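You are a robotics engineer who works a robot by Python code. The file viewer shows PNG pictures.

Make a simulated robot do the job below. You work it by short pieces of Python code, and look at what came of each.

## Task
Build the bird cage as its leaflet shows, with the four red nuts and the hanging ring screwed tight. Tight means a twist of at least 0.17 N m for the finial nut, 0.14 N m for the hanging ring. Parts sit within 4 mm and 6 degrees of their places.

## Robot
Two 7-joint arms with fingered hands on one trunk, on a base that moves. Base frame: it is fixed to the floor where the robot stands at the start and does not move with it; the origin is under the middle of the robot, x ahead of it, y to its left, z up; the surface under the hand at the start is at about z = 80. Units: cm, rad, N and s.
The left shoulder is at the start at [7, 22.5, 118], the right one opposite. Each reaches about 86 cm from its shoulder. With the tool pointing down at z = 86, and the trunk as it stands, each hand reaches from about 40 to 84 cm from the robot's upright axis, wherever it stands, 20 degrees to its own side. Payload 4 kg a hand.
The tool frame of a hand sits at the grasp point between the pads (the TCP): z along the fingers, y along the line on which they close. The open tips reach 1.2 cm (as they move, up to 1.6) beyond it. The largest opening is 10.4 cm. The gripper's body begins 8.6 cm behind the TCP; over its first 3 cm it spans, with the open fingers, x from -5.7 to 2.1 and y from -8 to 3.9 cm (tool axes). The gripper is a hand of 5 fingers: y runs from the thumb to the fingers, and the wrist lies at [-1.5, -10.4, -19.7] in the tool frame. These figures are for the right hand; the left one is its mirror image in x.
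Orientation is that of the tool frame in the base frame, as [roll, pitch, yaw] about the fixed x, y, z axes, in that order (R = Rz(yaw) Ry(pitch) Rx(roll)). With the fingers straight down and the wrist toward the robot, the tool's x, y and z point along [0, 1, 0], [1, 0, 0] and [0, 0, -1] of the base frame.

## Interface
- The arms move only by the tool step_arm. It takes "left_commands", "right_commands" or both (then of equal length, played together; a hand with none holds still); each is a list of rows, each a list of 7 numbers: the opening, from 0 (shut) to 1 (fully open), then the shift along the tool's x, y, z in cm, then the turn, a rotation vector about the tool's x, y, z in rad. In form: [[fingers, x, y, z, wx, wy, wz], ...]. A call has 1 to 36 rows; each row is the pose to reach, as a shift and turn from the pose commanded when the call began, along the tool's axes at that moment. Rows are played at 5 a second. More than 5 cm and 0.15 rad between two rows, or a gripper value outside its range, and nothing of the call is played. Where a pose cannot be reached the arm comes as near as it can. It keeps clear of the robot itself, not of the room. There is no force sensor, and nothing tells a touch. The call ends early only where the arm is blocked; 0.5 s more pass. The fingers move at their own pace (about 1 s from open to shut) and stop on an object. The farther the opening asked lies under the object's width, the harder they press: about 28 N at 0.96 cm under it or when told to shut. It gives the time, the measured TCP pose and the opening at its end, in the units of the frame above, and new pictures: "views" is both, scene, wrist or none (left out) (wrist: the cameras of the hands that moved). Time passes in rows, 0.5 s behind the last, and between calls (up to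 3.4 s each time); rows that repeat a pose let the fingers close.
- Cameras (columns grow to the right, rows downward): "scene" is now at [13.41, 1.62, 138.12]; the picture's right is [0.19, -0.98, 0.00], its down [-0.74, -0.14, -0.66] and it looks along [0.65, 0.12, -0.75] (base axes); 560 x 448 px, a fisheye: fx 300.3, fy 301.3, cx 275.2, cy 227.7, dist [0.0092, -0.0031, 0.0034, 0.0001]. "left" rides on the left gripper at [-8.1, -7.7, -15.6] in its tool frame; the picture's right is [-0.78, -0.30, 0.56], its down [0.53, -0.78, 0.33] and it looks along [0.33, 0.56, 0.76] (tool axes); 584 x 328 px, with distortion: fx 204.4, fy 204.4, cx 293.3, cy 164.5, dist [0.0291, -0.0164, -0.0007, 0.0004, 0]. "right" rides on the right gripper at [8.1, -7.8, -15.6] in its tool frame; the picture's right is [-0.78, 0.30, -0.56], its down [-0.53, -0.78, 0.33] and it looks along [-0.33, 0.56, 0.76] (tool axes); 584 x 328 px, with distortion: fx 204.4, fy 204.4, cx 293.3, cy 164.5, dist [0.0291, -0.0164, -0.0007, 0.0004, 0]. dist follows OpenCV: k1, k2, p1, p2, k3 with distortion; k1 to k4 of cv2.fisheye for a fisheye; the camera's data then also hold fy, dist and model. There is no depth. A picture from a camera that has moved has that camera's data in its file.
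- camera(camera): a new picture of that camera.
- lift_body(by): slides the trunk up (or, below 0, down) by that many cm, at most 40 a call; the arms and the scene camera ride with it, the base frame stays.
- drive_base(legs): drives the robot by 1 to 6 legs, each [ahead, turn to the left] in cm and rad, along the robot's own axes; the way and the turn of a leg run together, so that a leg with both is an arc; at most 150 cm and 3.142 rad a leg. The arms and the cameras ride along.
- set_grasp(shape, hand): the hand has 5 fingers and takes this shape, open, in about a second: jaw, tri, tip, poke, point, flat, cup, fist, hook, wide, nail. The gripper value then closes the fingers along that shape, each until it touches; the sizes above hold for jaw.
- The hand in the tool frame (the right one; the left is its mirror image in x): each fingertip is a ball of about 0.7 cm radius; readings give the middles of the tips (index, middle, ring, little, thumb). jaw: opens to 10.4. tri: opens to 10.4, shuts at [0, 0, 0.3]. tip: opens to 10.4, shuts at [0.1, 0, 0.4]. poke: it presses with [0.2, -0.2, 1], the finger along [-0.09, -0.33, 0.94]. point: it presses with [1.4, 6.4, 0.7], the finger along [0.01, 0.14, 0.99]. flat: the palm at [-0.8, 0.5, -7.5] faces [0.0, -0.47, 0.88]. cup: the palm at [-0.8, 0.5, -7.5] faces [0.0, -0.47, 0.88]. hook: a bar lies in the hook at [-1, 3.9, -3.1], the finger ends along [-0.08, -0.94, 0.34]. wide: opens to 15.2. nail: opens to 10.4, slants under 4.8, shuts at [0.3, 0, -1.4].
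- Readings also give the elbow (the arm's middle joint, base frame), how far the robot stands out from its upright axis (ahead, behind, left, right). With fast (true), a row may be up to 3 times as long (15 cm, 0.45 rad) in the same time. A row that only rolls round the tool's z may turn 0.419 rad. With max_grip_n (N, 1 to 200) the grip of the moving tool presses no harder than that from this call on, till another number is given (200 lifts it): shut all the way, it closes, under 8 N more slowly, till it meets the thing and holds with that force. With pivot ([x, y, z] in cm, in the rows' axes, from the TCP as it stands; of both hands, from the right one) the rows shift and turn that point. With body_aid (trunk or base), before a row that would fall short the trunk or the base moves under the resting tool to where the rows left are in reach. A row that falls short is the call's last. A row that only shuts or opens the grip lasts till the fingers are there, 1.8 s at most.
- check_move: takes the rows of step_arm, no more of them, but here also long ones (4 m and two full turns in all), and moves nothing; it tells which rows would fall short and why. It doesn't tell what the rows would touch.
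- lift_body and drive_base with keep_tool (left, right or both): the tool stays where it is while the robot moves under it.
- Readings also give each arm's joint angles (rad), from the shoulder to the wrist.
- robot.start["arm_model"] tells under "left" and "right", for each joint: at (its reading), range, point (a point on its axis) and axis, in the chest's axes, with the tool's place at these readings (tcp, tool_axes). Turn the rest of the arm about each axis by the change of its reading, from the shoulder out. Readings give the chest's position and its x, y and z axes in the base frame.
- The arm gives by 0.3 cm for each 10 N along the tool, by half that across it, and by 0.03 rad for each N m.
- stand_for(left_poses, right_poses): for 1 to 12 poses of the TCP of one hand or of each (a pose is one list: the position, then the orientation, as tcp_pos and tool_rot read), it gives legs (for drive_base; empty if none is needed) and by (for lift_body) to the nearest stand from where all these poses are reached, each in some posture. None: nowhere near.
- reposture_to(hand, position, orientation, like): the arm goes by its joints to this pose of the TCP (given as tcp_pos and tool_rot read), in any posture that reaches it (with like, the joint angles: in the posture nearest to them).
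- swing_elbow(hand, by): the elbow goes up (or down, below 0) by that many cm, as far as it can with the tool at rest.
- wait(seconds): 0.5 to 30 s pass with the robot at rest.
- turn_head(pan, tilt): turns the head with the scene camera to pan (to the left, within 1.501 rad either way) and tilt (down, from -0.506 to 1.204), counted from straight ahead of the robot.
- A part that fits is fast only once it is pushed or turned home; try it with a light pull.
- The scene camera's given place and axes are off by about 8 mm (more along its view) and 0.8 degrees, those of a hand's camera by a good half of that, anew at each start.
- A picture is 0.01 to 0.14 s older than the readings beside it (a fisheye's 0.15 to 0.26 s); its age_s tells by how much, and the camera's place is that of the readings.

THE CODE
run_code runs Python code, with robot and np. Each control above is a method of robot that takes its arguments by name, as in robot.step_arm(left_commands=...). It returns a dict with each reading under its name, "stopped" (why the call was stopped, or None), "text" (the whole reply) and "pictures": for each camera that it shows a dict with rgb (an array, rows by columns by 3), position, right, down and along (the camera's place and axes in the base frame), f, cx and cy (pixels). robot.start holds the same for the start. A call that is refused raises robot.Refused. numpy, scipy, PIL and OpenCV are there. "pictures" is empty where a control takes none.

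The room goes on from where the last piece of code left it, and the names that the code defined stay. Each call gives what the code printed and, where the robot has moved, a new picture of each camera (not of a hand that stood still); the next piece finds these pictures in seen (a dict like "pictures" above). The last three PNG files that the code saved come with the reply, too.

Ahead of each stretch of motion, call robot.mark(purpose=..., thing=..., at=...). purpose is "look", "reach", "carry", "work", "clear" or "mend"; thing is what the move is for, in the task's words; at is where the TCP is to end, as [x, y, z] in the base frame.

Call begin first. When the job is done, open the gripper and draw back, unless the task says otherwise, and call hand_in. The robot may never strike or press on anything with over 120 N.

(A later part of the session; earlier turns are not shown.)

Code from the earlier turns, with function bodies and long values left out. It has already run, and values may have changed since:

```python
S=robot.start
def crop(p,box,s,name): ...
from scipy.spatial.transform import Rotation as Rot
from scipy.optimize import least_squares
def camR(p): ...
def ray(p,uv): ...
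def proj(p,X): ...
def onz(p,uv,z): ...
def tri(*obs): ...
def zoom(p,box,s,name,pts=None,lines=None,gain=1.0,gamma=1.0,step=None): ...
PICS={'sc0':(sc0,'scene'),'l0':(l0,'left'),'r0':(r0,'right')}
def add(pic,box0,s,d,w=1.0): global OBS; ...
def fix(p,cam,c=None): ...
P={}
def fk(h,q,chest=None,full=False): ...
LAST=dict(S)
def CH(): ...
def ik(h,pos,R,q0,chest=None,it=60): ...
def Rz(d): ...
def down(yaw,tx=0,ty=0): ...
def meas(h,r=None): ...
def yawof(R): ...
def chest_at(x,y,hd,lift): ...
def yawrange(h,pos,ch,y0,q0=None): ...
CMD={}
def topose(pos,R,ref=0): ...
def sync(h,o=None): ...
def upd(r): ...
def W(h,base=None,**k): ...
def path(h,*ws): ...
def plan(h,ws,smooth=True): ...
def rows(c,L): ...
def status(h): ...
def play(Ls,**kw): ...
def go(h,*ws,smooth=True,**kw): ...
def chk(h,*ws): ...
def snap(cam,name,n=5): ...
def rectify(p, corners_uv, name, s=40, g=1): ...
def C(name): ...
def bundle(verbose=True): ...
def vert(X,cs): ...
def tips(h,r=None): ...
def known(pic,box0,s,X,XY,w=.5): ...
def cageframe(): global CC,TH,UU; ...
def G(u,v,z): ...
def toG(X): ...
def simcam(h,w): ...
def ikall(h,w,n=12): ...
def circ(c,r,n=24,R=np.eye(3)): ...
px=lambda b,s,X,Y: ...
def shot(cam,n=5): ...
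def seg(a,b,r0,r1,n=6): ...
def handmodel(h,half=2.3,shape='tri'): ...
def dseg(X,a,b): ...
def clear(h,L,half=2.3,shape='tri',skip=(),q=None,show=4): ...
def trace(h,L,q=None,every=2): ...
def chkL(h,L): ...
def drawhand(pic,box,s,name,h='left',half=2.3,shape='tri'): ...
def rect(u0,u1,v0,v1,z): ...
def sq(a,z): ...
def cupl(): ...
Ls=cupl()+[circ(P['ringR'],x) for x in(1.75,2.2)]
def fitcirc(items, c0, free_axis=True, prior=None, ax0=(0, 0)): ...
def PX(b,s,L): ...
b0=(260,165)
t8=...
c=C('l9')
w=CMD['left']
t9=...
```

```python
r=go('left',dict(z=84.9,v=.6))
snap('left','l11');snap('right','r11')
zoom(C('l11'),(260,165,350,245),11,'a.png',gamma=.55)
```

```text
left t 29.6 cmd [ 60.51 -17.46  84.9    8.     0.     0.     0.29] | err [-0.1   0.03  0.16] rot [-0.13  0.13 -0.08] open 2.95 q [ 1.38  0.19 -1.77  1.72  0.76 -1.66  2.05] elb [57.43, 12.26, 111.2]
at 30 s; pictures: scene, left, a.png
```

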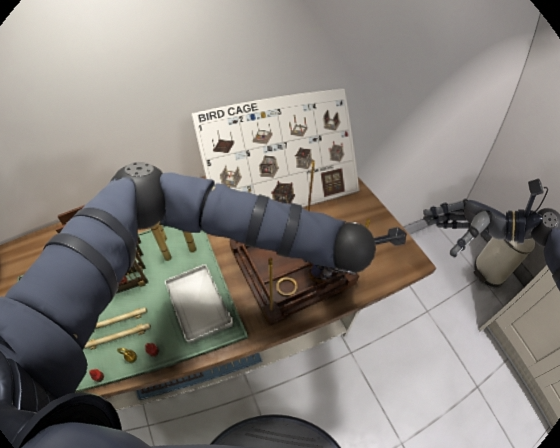

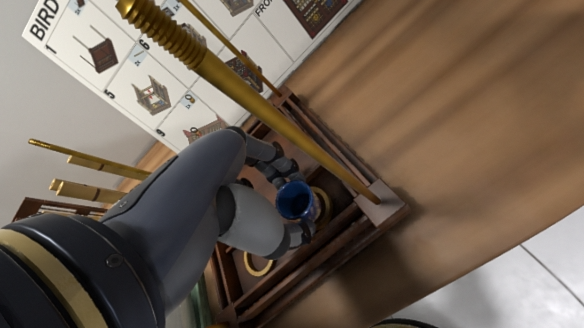

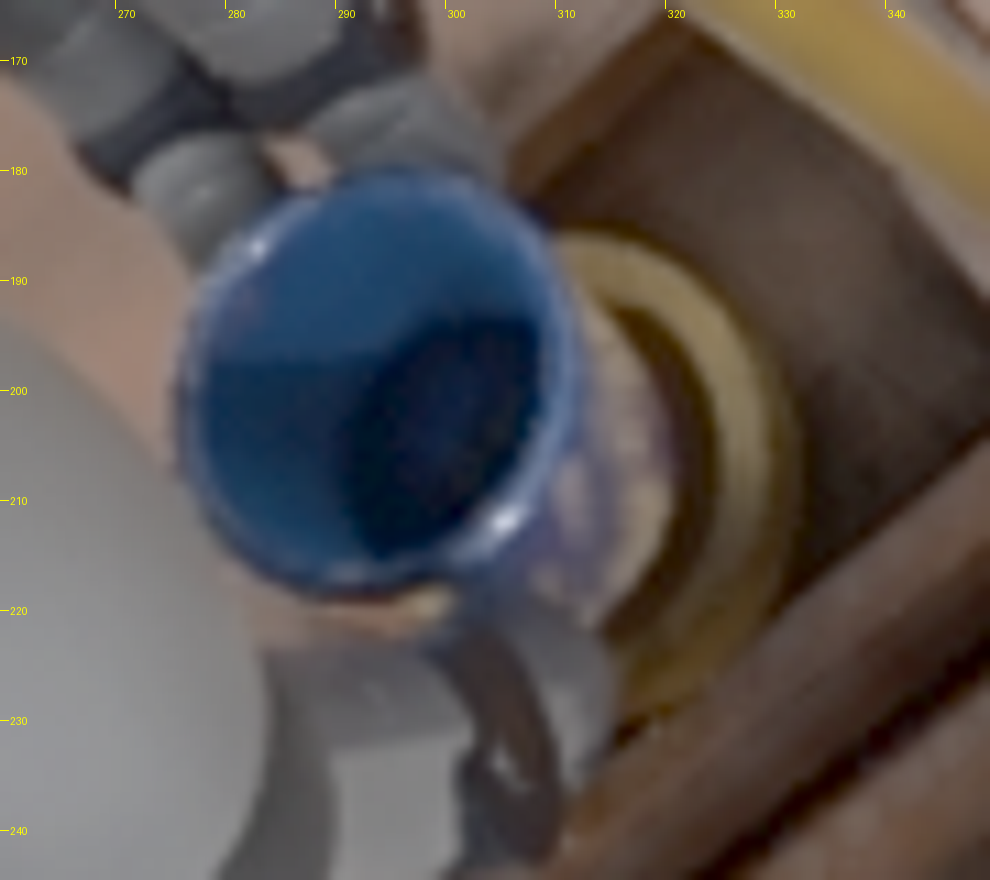

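```python
Ms=[]
for n in('l7','l8','l9','l11'):
    p=PICS[n][0]; pos,R=meas('left',p['read']); w=p['cmd']['left']; Rc=down(*w[3:6])
    print(n,R.T@(p['position']-pos),Rc.T@(p['position']-w[:3]),np.degrees(Rot.from_matrix(R.T@camR(p)).as_rotvec()),np.degrees(Rot.from_matrix(Rc.T@camR(p)).as_rotvec()))
    Ms.append((R.T@(p['position']-pos),R.T@camR(p)))
pos,R=meas('left',S); p=S['pictures']['left']; print(R.T@(p['position']-pos),np.degrees(Rot.from_matrix(R.T@camR(p)).as_rotvec()))
Ms.append((R.T@(p['position']-pos),R.T@camR(p)))
```

```text
l7 [ -8.24  -7.63 -15.6 ] [ -8.09  -7.64 -15.65] [ -38.67  -38.51 -143.6 ] [ -38.43  -38.53 -143.81]
l8 [ -8.14  -7.59 -15.47] [ -8.05  -7.66 -15.53] [ -38.43  -38.52 -143.69] [ -38.34  -38.42 -143.76]
l9 [ -8.24  -7.77 -15.74] [ -8.12  -7.75 -15.88] [ -38.63  -38.49 -143.6 ] [ -38.4   -38.43 -143.73]
l11 [ -8.19  -7.59 -15.43] [ -8.1   -7.65 -15.63] [ -38.65  -38.5  -143.68] [ -38.41  -38.36 -143.69]
[ -8.28  -7.57 -15.61] [ -38.37  -38.37 -143.73]
at 30 s; pictures: none, as the robot has not moved
```

```python
MP=np.array([-8.14,-7.67,-15.62]); MR=Rot.from_rotvec(np.radians([-38.45,-38.43,-143.72])).as_matrix()
def CT(name):
    p=PICS[name][0]; w=p['cmd']['left']; R=down(*w[3:6]); q=dict(p); q['position']=w[:3]+R@MP; q['right'],q['down'],q['along']=(R@MR).T; return fix(q,'left')
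def fitcirc(items,c0,free_axis=True,prior=None,ax0=(0,0),through=None,quiet=False):
    def f(x):
        R=Rot.from_euler('xy',x[3:5] if free_axis else ax0,degrees=True).as_matrix(); r=[]
        for c,uv,h,rad in items:
            Q=proj(c,circ(x[:3]+R[:,2]*h,rad,180,R)); a,b=Q[:-1],Q[1:]
            for u in uv:
                d=b-a; t=np.clip(((u-a)*d).sum(1)/(d*d).sum(1),0,1); e=u-a-t[:,None]*d; j=np.argmin((e*e).sum(1))
                r.append((d[j,0]*e[j,1]-d[j,1]*e[j,0])/np.linalg.norm(d[j]))
        r=list(np.array(r)/.4)
        if prior is not None: r+=list((x[:3]-c0)/prior)
        if through is not None: r+=list(np.cross(through-x[:3],R[:,2])/.03)
        return np.r_[r,x[3:5]/100]
    s=least_squares(f,np.r_[c0,ax0]); R=Rot.from_euler('xy',s.x[3:5] if free_axis else ax0,degrees=True).as_matrix()
    if not quiet: print('fit',s.x[:3],'axis',R[:,2]*100,'rms',np.sqrt(np.mean(s.fun**2))*.4)
    return s.x[:3],R
def tool2w(v,w=None): w=CMD['left'] if w is None else w; return w[:3]+down(*w[3:6])@np.array(v,float)
def w2tool(X,w=None): w=CMD['left'] if w is None else w; return (np.array(X)-w[:3])@down(*w[3:6])
c=CT('l8'); w=PICS['l8'][0]['cmd']['left']
t8=fitcirc([(c,PX(b0,11,[(400,184),(490,212),(545,290),(556,380),(530,490),(450,585),(340,620),(250,585),(195,490),(185,400),(215,290),(290,212)]),0,1.75),(c,PX(b0,11,[(620,303),(675,345),(706,430),(695,520),(660,580)]),-3.2,1.63)],w[:3]+[0,0,.9],through=tool2w([0,.03,.35],w))
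r8=fitcirc([(c,PX(b0,11,[(560,243),(630,233),(720,265),(790,350),(812,450),(800,550)]),0,2.25),(c,PX(b0,11,[(660,305),(720,345),(760,440),(752,530),(710,600),(650,650)]),0,1.75)],P['ringR'],False,[1,1,.03])
c=CT('l11'); w=CMD['left']
t9=fitcirc([(c,PX(b0,11,[(400,169),(480,182),(545,235),(580,340),(580,400),(556,480),(480,575),(420,592),(340,602),(260,578),(205,500),(176,420),(182,330),(230,243),(300,195)]),0,1.75),(c,PX(b0,11,[(600,305),(640,350),(672,430),(674,490),(655,550),(615,605)]),-3.2,1.63)],w[:3]+[0,0,1],through=tool2w([0,.03,.35]))
r9=fitcirc([(c,PX(b0,11,[(590,230),(660,245),(735,320),(772,430),(765,530)]),0,2.25),(c,PX(b0,11,[(620,303),(680,345),(718,440),(708,540),(660,610)]),0,1.75)],P['ringR'],False,[1,1,.03])
print('bottom8',t8[0]-3.2*t8[1][:,2],'bottom9',t9[0]-3.2*t9[1][:,2])
Ls=[circ(t9[0],1.75,R=t9[1]),circ(t9[0]-3.2*t9[1][:,2],1.63,R=t9[1]),circ(r9[0],2.25)]
zoom(C('r11'),(200,180,255,230),16,'b.png',gamma=.6,lines=Ls)
```

```text
fit [ 60.54 -17.32  85.96] axis [-3.26 -5.12 99.82] rms 0.3269197241574262
fit [ 60.56 -17.36  82.2 ] axis [  0.   0. 100.] rms 0.2235630909573236
fit [ 60.46 -17.84  86.  ] axis [ -4.29 -20.32  97.82] rms 0.4182342145890484
fit [ 60.59 -17.33  82.2 ] axis [  0.   0. 100.] rms 0.3278844126995349
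bottom8 [ 60.65 -17.16  82.77] bottom9 [ 60.6  -17.19  82.87]
at 30 s; pictures: b.png
```

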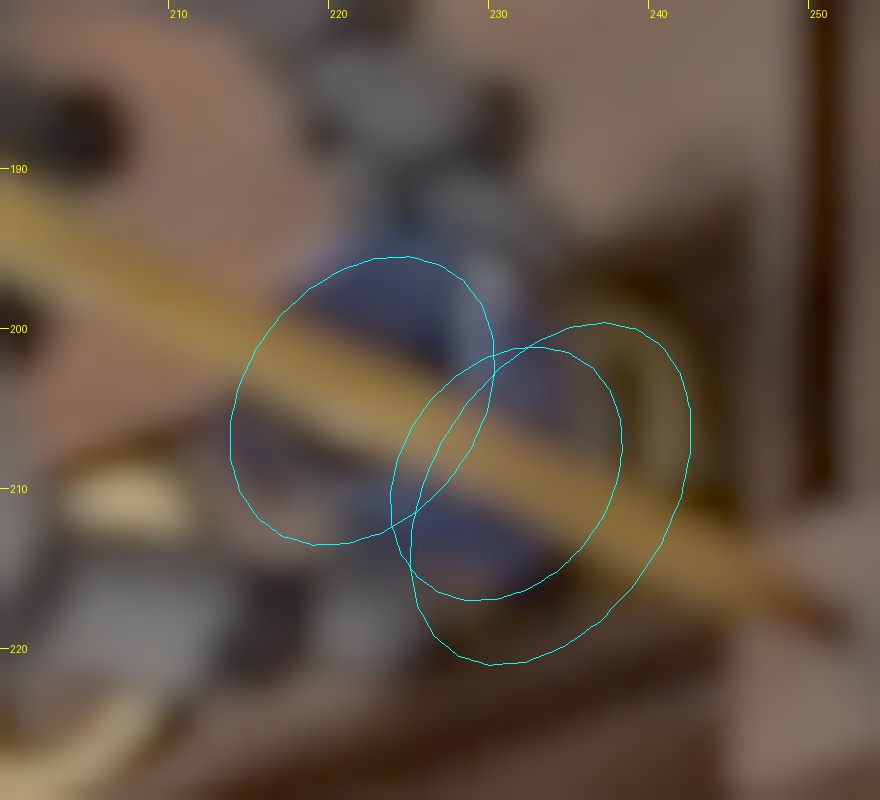

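```python
for y in(8,16,22):
    clear('left',plan('left',[dict(p=(60.5,-17.31,84.9),ty=-9,yaw=y,w=4),dict(z=83.8)]),show=2)
```

```text
ik err 0.0 margin 0.35 q [ 1.27  0.29 -1.72  1.81  0.6  -1.59  2.1 ] elbow [ 56.57  15.56 108.34] [('rodNL', 0.1, 5, 'arm'), ('rodNR', 2.9, 5, (-9.0, -8.0, -17.0))]
ik err 0.0 margin 0.33 q [ 1.27  0.24 -1.71  1.76  0.63 -1.68  2.21] elbow [ 56.38  13.99 108.18] [('rodNL', -0.0, 6, 'arm'), ('rodNR', 2.1, 6, (-9.0, -8.0, -17.0))]
ik err 0.0 margin 0.27 q [ 1.27  0.21 -1.71  1.73  0.66 -1.74  2.3 ] elbow [ 56.22  12.83 108.15] [('rodNL', 0.1, 7, 'arm'), ('rodNR', 1.6, 7, (-9.0, -8.0, -17.0))]
at 30 s; pictures: none, as the robot has not moved
```

```python
r=go('left',dict(p=(60.49,-17.60,84.8),v=.3),dict(z=83.9,v=.35),smooth=False)
snap('left','l12');snap('right','r12')
zoom(C('l12'),(260,165,350,245),11,'a.png',gamma=.55)
```

```text
left t 30.7 cmd [ 60.49 -17.6   83.9    8.     0.     0.     0.29] | err [0.   0.13 0.19] rot [-0.13  0.13 -0.02] open 2.97 q [ 1.36  0.19 -1.78  1.71  0.75 -1.65  2.05] elb [56.71, 12.19, 110.95]
at 31 s; pictures: scene, left, a.png
```

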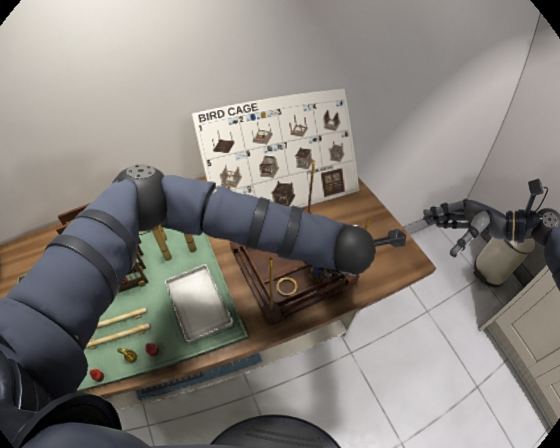

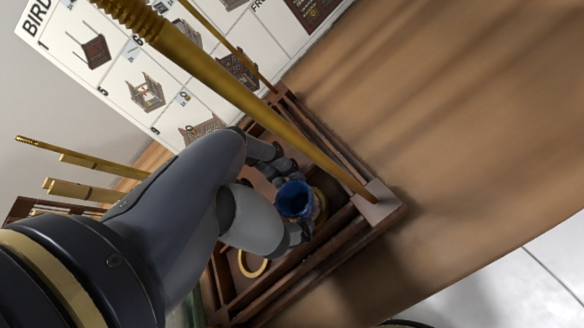

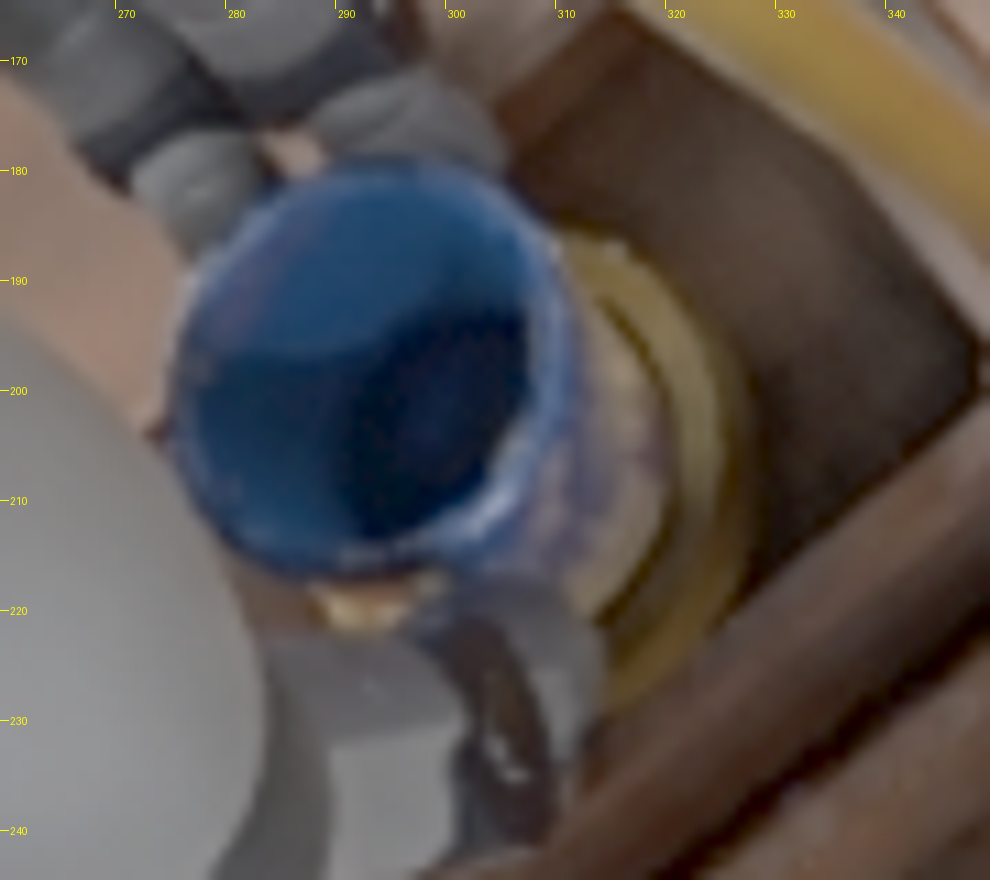

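```python
robot.mark(purpose='clear',thing='blue cup',at=[60.5,-17.6,86.5])
r=go('left',dict(o=.37,d=(.12,0,.1)),dict(o=.38,d=(0,0,.4)),dict(o=.42,z=86.5,v=1.2),smooth=False)
snap('left','l13');snap('right','r13')
Ls=[circ([60.57,-17.34,z],x) for z,x in((85.05,1.75),(82.2,2.25))]
zoom(CT('l13'),(265,165,355,245),11,'a.png',gamma=.55,lines=Ls)
zoom(C('r13'),(200,180,255,230),16,'b.png',gamma=.6,lines=Ls)
```

```text
left t 32.0 cmd [ 60.61 -17.6   86.5    8.     0.     0.     0.42] | err [0.03 0.09 0.02] rot [-0.13  0.13 -0.08] open 4.29 q [ 1.4   0.19 -1.75  1.73  0.78 -1.68  2.04] elb [56.97, 12.14, 112.18]
at 32 s; pictures: scene, left, a.png, b.png
```

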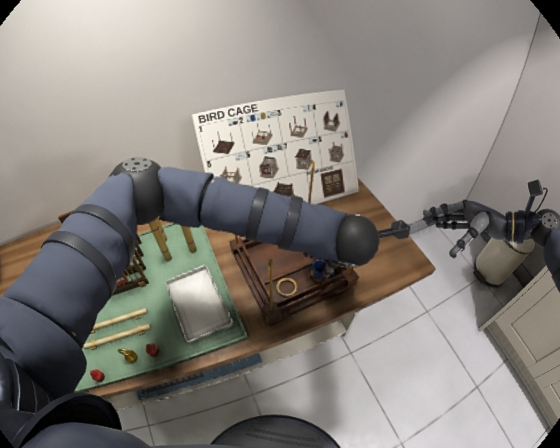

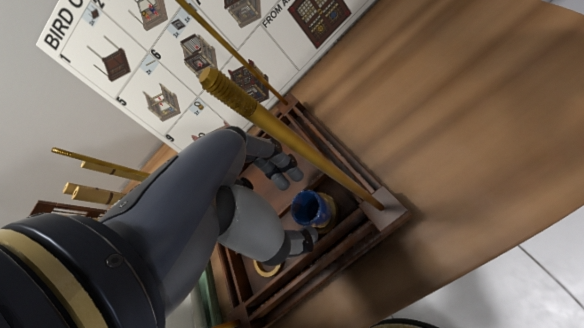

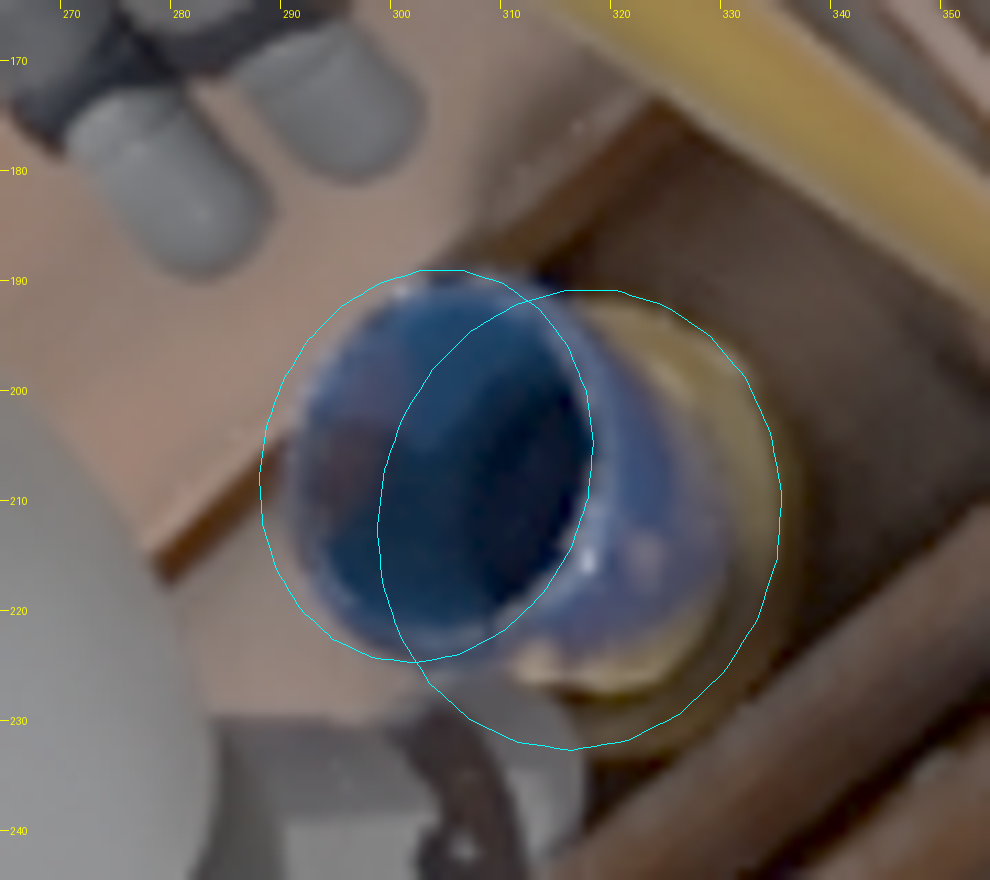

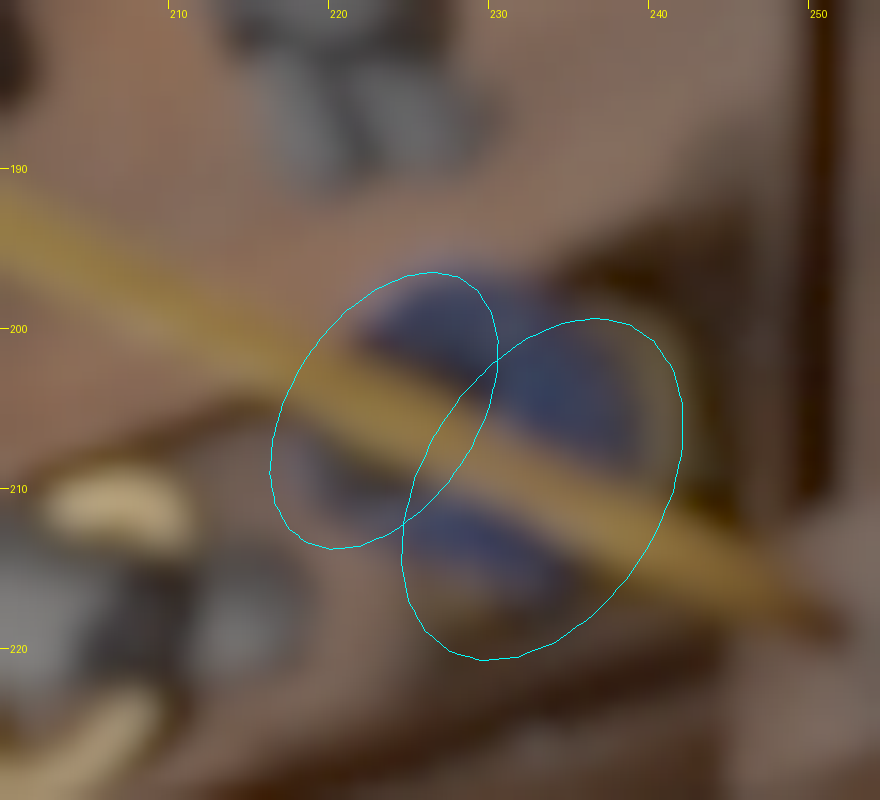

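```python
ye=P['yel']; rl=P['ringL']
w=[dict(z=99,v=4.5),dict(p=(60,-12,106),yaw=-8,o=.5,v=4.5),dict(p=(58,6,105),yaw=-45,v=4.5),dict(p=(55,12,95),yaw=-68,v=4.5),dict(p=(47.5,29,91),yaw=-68,v=4.5),dict(p=(ye[0]+1,ye[1]-2,90),yaw=-70,v=4.5),dict(p=(ye[0],ye[1],86.6),v=3)]
L=plan('left',w); q=clear('left',L); chkL('left',L); print(len(L))
sv=CMD['left'].copy(); CMD['left']=L[-1].copy()
for y in(-95,-110,-125,-140):
    w3=[dict(p=(39,44,90),v=3),dict(p=(47.5,29,90),v=4.5),dict(p=(55,12,94),yaw=-80,v=4.5),dict(p=(57,6,105),yaw=y*.5-45,v=4.5),dict(p=(rl[0],rl[1],105),yaw=y),dict(z=83.9)]
    print(y,end=' '); clear('left',plan('left',w3),q=q)
CMD['left']=sv
```

```text
ik err 0.0 margin 0.09 q [ 1.53  2.46 -1.95  1.78  2.2  -1.26 -1.84] elbow [  8.47  46.1  118.75] [('rodNR', 3.4, 0, (-0.0, -3.0, -11.0)), ('rodNL', 4.5, 0, 'arm'), ('w1', 5.5, 18, (5.0, 3.0, -4.0)), ('rodFL', 9.2, 9, (1.0, 2.0, 0.0))]
every row is in reach
29
-95 ik err 0.0 margin 0.11 q [ 1.11  0.74 -1.45  1.85  1.4  -0.86 -0.34] elbow [ 53.4   30.62 107.3 ] [('rodNL', 3.0, 25, (-9.0, -8.0, -17.0)), ('w1', 5.7, 8, (5.0, 3.0, -6.0)), ('rodFL', 6.2, 25, (2.0, -9.0, -18.0)), ('w2', 9.1, 25, 'arm')]
-110 ik err 0.0 margin 0.11 q [ 1.1   0.69 -1.4   1.74  1.61 -0.98 -0.73] elbow [ 53.79  29.13 106.67] [('rodFL', 3.9, 25, (2.0, -10.0, -20.0)), ('rodNL', 4.2, 22, (-0.0, -1.0, -10.0)), ('w1', 5.7, 8, (5.0, 3.0, -6.0)), ('rodNR', 8.8, 25, (5.0, 3.0, -4.0))]
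-125 ik err 0.0 margin 0.11 q [ 1.1   0.63 -1.37  1.63  1.74 -1.14 -1.04] elbow [ 54.39  27.01 106.26] [('rodFL', 2.4, 26, (2.0, -10.0, -20.0)), ('rodNL', 4.4, 26, (-0.0, 0.0, -9.0)), ('w1', 5.6, 26, 'arm'), ('rodNR', 7.8, 22, (5.0, 3.0, -4.0))]
-140 ik err 0.0 margin 0.11 q [ 1.13  0.55 -1.38  1.51  1.83 -1.3  -1.31] elbow [ 55.17  24.49 106.46] [('rodFL', 2.0, 27, 'arm'), ('rodNL', 3.9, 24, (-1.0, 2.0, -8.0)), ('w1', 5.7, 8, (5.0, 3.0, -6.0)), ('rodNR', 7.4, 27, (5.0, 3.0, -4.0))]
at 32 s; pictures: scene
```

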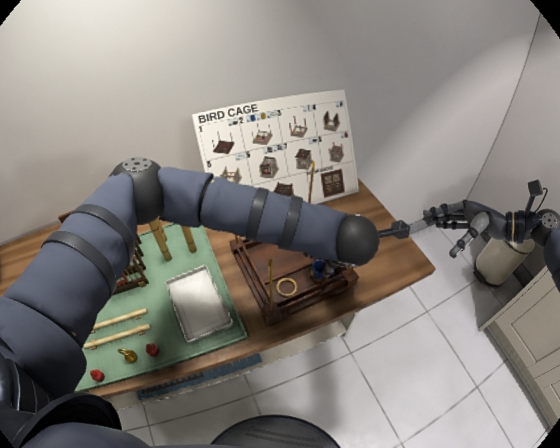

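```python
trace('left',L,every=3)
robot.mark(purpose='reach',thing='yellow cup',at=[ye[0],ye[1],83.2])
r=go('left',*w)
snap('left','l14'); snap('scene','sc14')
zoom(CT('l14'),(265,165,355,245),11,'a.png',gamma=.6,lines=[circ(ye+[0,0,.2],1.75),circ(ye-[0,0,3],1.63)])
zoom(C('sc14'),(270,240,345,305),12,'b.png',gamma=.6,lines=[circ([60.57,-17.25,z],x) for z,x in((84.9,1.75),(82.2,2.25))])
```

```text
0 [ 60.61 -17.6   87.54   8.  ] [ 1.41  0.19 -1.74  1.73  0.8  -1.69  2.03] 0.0 [ 57.29  12.11 112.96]
3 [ 60.56 -17.13  98.54   6.67] [ 1.65  0.23 -1.65  1.82  1.04 -1.76  1.97] 0.0 [ 57.82  13.12 120.72]
6 [ 59.95 -11.57 105.37  -8.52] [ 1.85  0.48 -1.64  2.05  1.18 -1.61  1.72] 0.0 [ 56.94  21.68 126.5 ]
9 [ 58.8  -1.2 105.4 -30.2] [ 1.85  0.96 -1.62  2.33  1.21 -1.34  1.21] 0.0 [ 51.75  36.37 124.02]
12 [ 57.25   7.5  102.5  -50.75] [ 1.73  1.39 -1.58  2.4   1.41 -1.06  0.49] 0.0 [ 42.08  45.92 119.65]
15 [ 54.81  12.47  95.42 -66.56] [ 1.51  1.61 -1.64  2.38  1.54 -0.83 -0.11] 0.0 [ 35.7   48.89 118.26]
18 [ 50.5  22.2  92.6 -68. ] [ 1.38  1.97 -1.68  2.37  1.82 -0.77 -0.69] 0.0 [ 24.02  50.55 120.28]
21 [ 45.47  32.4   90.8  -68.4 ] [ 1.4   2.27 -1.8   2.23  2.09 -0.91 -1.24] 0.0 [ 14.53  48.73 121.33]
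24 [ 39.38  42.62  90.2  -69.6 ] [ 1.45  2.45 -1.84  1.99  2.21 -1.18 -1.64] 0.0 [  8.8   46.2  120.72]
27 [ 36.47  47.77  87.03 -70.  ] [ 1.52  2.46 -1.94  1.79  2.2  -1.26 -1.83] 0.0 [  8.42  46.06 119.  ]
28 [ 36.35  48.02  86.6  -70.  ] [ 1.53  2.46 -1.95  1.78  2.2  -1.26 -1.84] 0.0 [  8.47  46.1  118.75]
left t 38.4 cmd [ 36.35  48.02  86.6  -70.     0.     0.     0.5 ] | err [-0.13  0.2   0.01] rot [0.06 0.27 0.23] open 5.12 q [ 1.56  2.48 -1.94  1.78  2.17 -1.3  -1.81] elb [8.17, 45.91, 117.57]
at 38 s; pictures: scene, left, a.png, b.png
```

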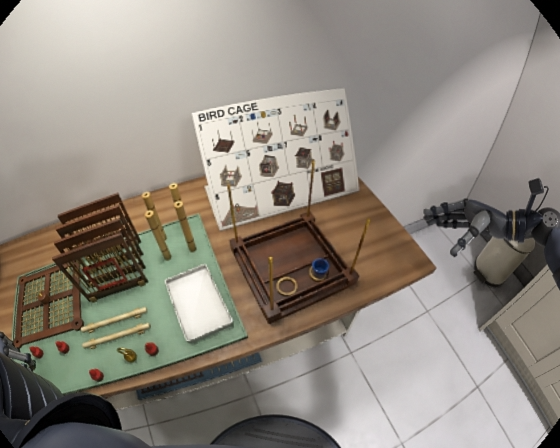

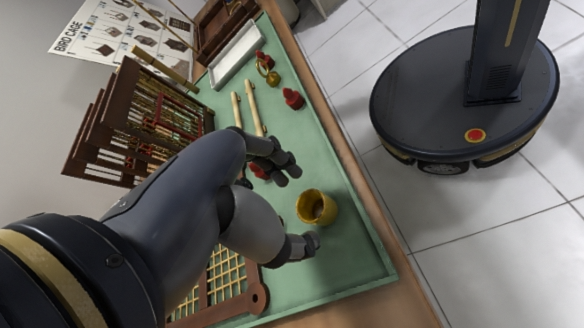

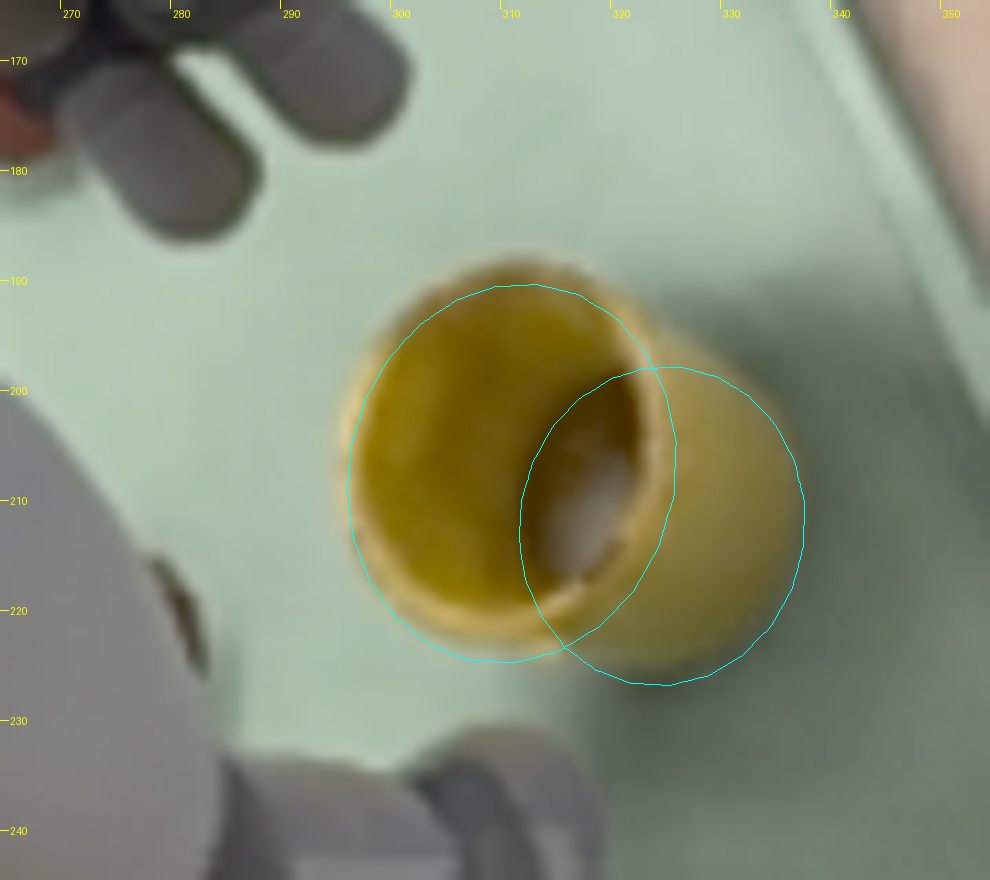

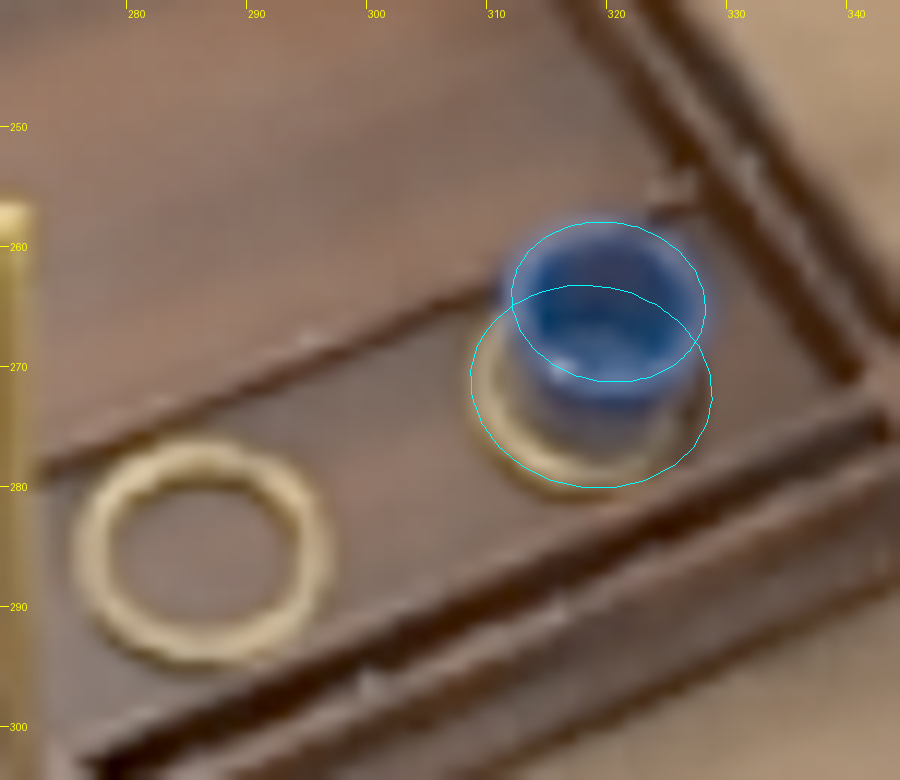

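```python
c=CT('l14'); b1=(265,165)
t=fitcirc([(c,PX(b1,11,[(520,257),(600,278),(655,350),(668,440),(640,545),(575,620),(490,645),(410,620),(355,545),(338,450),(365,355),(435,282)]),0,1.75),(c,PX(b1,11,[(760,385),(800,480),(785,570),(730,640),(660,667)]),-3.25,1.63)],ye+[0,0,.25],False,[1,1,.05])
robot.mark(purpose='reach',thing='yellow cup',at=[t[0][0],t[0][1],83.2])
r=go('left',dict(p=(t[0][0],t[0][1],85.5),o=.45,v=1.5),dict(z=83.2,v=1.5))
r=go('left',dict(o=.29),max_grip_n=6); print(r['left_fingertips'])
robot.mark(purpose='carry',thing='yellow cup',at=[rl[0],rl[1],84])
r=go('left',dict(z=85.5,v=1.5))
snap('left','l15'); zoom(CT('l15'),(260,165,350,245),11,'a.png',gamma=.6,lines=cupl())
```

```text
fit [36.35 47.82 84.12] axis [  0.   0. 100.] rms 0.3224292455464605
left t 39.7 cmd [ 36.35  47.82  83.2  -70.     0.     0.     0.45] | err [-0.04  0.12 -0.01] rot [0.06 0.27 0.23] open 4.74 q [ 1.59  2.44 -2.05  1.74  2.16 -1.23 -1.86] elb [8.86, 46.24, 116.78]
left t 41.2 cmd [ 36.35  47.82  83.2  -70.     0.     0.     0.29] | err [-0.05  0.11  0.03] rot [0.06 0.27 0.34] open 3.1 q [ 1.59  2.44 -2.05  1.74  2.16 -1.23 -1.86] elb [9.05, 46.24, 116.77]
[[-0.87, 2.2, 0.41], [0.85, 2.08, 0.35], [2.53, -0.79, -6.04], [3.61, -0.65, -6.65], [-0.02, -2.29, 0.19]]
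left t 42.1 cmd [ 36.35  47.82  85.5  -70.     0.     0.     0.29] | err [-0.05  0.2   0.07] rot [0.06 0.27 0.23] open 2.81 q [ 1.55  2.46 -1.97  1.77  2.18 -1.26 -1.83] elb [8.11, 46.05, 118.03]
at 42 s; pictures: scene, left, a.png
```

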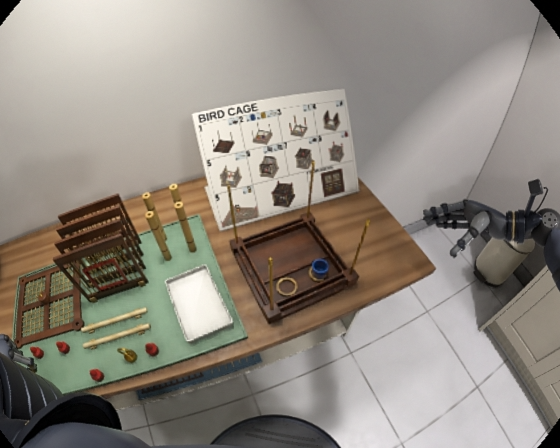

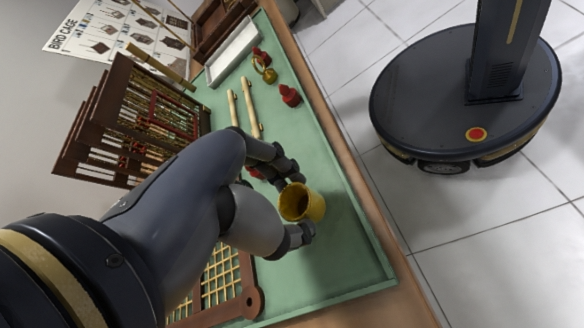

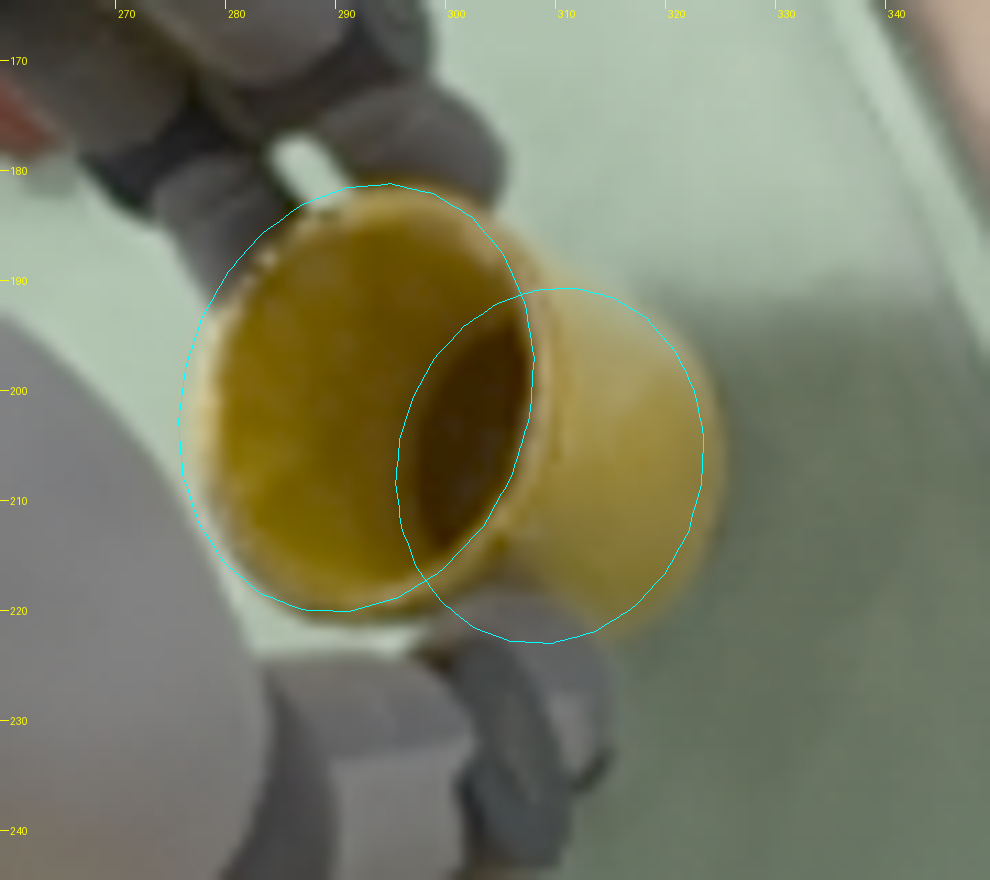

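```python
w=[dict(p=(38,45,89.5),v=3),dict(p=(47.5,29,91),v=4.5),dict(p=(55,12,95),yaw=-80,v=4.5),dict(p=(57.5,6,105.5),yaw=-92,v=4.5),dict(p=(rl[0],rl[1]+1,105.5),yaw=-107),dict(p=(rl[0],rl[1],100),v=3.5),dict(z=85.0,v=3.5)]
L=plan('left',w); clear('left',L); chkL('left',L)
r=go('left',*w)
snap('left','l16');snap('right','r16')
Ls=cupl()+[circ(P['ringL'],x) for x in(1.75,2.25)]
zoom(CT('l16'),(260,165,350,245),11,'a.png',gamma=.55)
zoom(C('r16'),(165,185,235,250),13,'b.png',gamma=.65,lines=Ls)
zoom(CT('l16'),(260,165,350,245),11,'c.png',gamma=.55,lines=Ls)
```

```text
ik err 0.0 margin 0.09 q [ 1.12  0.71 -1.39  1.79  1.58 -0.98 -0.63] elbow [ 53.88  29.63 106.78] [('rodNL', 4.1, 27, (-9.0, -8.0, -17.0)), ('rodFL', 4.8, 27, (2.0, -9.0, -18.0)), ('w1', 5.8, 9, (5.0, 3.0, -4.0)), ('w2', 8.7, 27, 'arm')]
every row is in reach
left t 48.2 cmd [  57.9    -9.72   85.   -107.      0.      0.      0.29] | err [-0.09  0.1  -0.01] rot [-0.   -0.12  0.21] open 2.89 q [ 1.29  0.72 -1.62  1.78  1.68 -0.83 -0.64] elb [55.03, 29.46, 110.92]
at 48 s; pictures: scene, left, a.png, b.png, c.png
```

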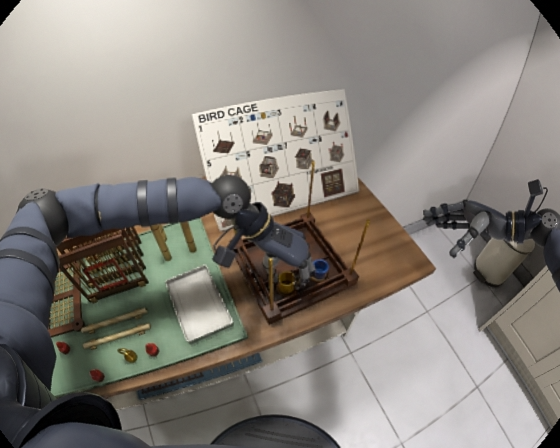

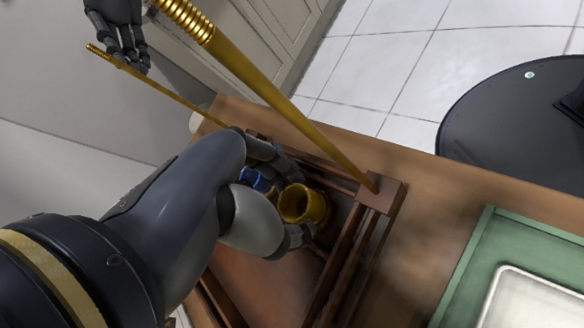

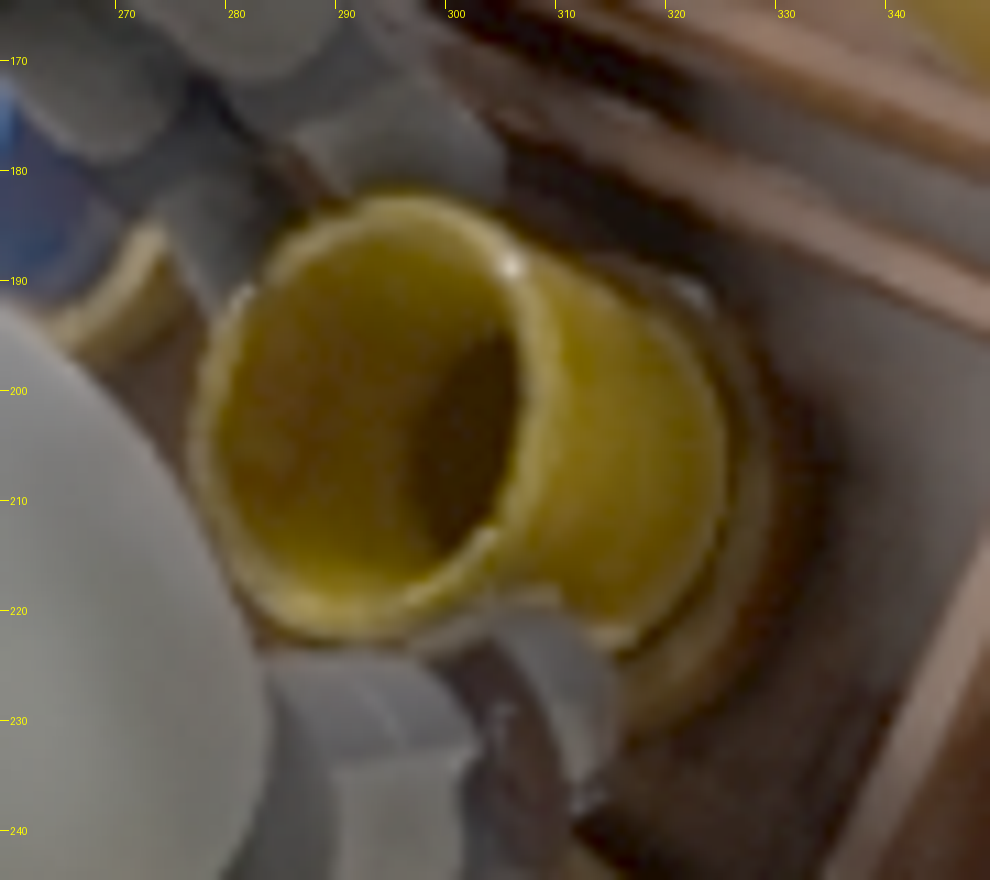

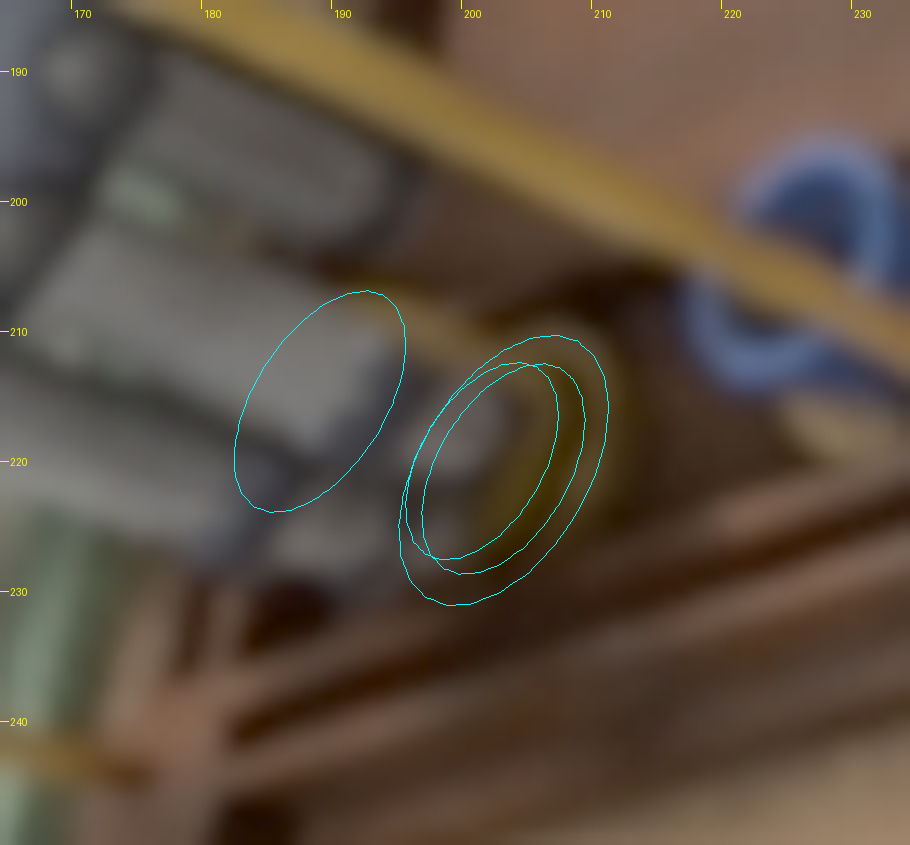

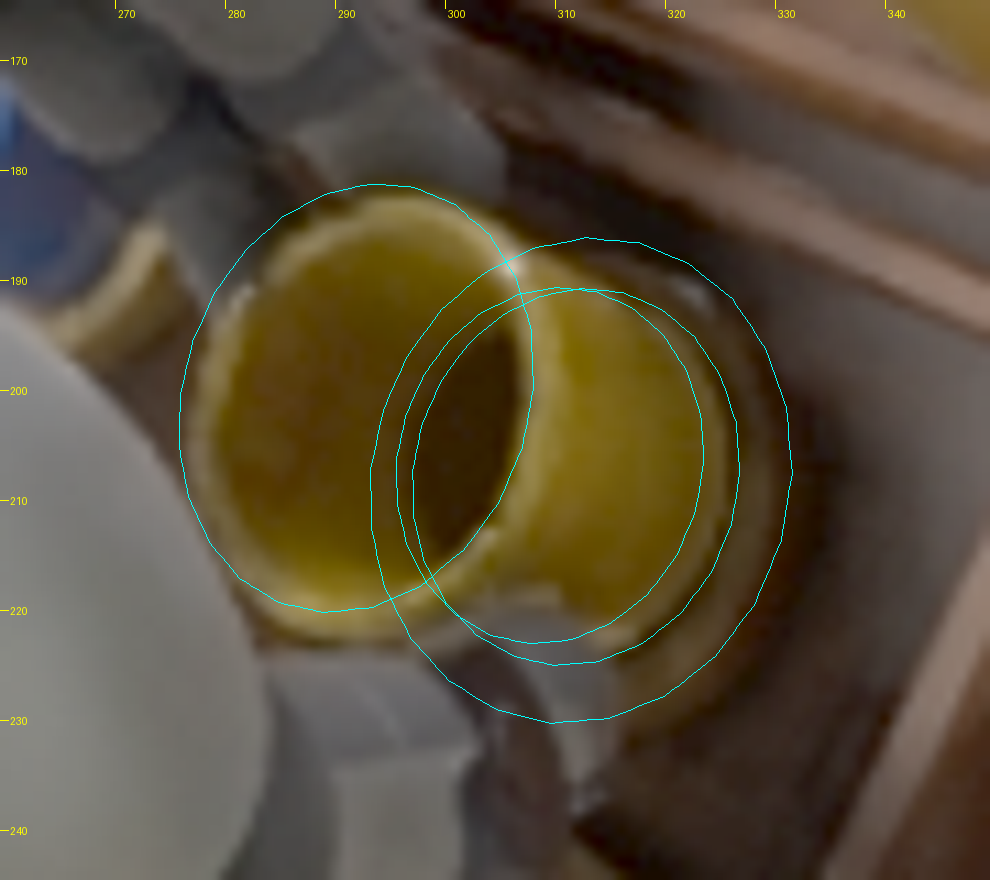

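```python
c=CT('l16'); w=CMD['left']
t=fitcirc([(c,PX(b0,11,[(410,190),(490,217),(548,295),(566,390),(540,500),(450,600),(350,638),(260,603),(205,510),(190,420),(218,310),(295,222)]),0,1.77),(c,PX(b0,11,[(640,305),(695,355),(727,445),(716,535),(680,598),(630,642)]),-3.3,1.63)],w[:3]+[0,0,.9],through=tool2w([0,.0,.35]))
rg=fitcirc([(c,PX(b0,11,[(620,255),(700,290),(755,375),(776,470),(765,570),(720,665),(650,720)]),0,2.25),(c,PX(b0,11,[(732,470),(722,545),(690,610),(640,655)]),0,1.75)],P['ringL'],False,[1,1,.03])
bt=t[0]-3.3*t[1][:,2]; print(bt,rg[0]-bt,w2tool(bt))
snap('scene','sc16'); Ls=[circ(t[0],1.77,R=t[1]),circ(bt,1.63,R=t[1]),circ(rg[0],2.25)]
zoom(C('sc16'),(262,255,312,305),16,'a.png',gamma=.55,lines=Ls)
zoom(C('sc16'),(262,255,312,305),16,'b.png',gamma=.55)
zoom(C('l16'),(60,0,420,260),4,'c.png',gamma=.6,pts=[P[k] for k in('bNL','rNR','bNR')])
```

```text
fit [57.86 -9.6  85.74] axis [-0.14  2.33 99.97] rms 0.5371602539591976
fit [58.08 -9.67 82.24] axis [  0.   0. 100.] rms 0.2491729551264061
[57.87 -9.68 82.44] [ 0.21  0.01 -0.2 ] [-0.04 -0.03  2.56]
at 48 s; pictures: a.png, b.png, c.png
```

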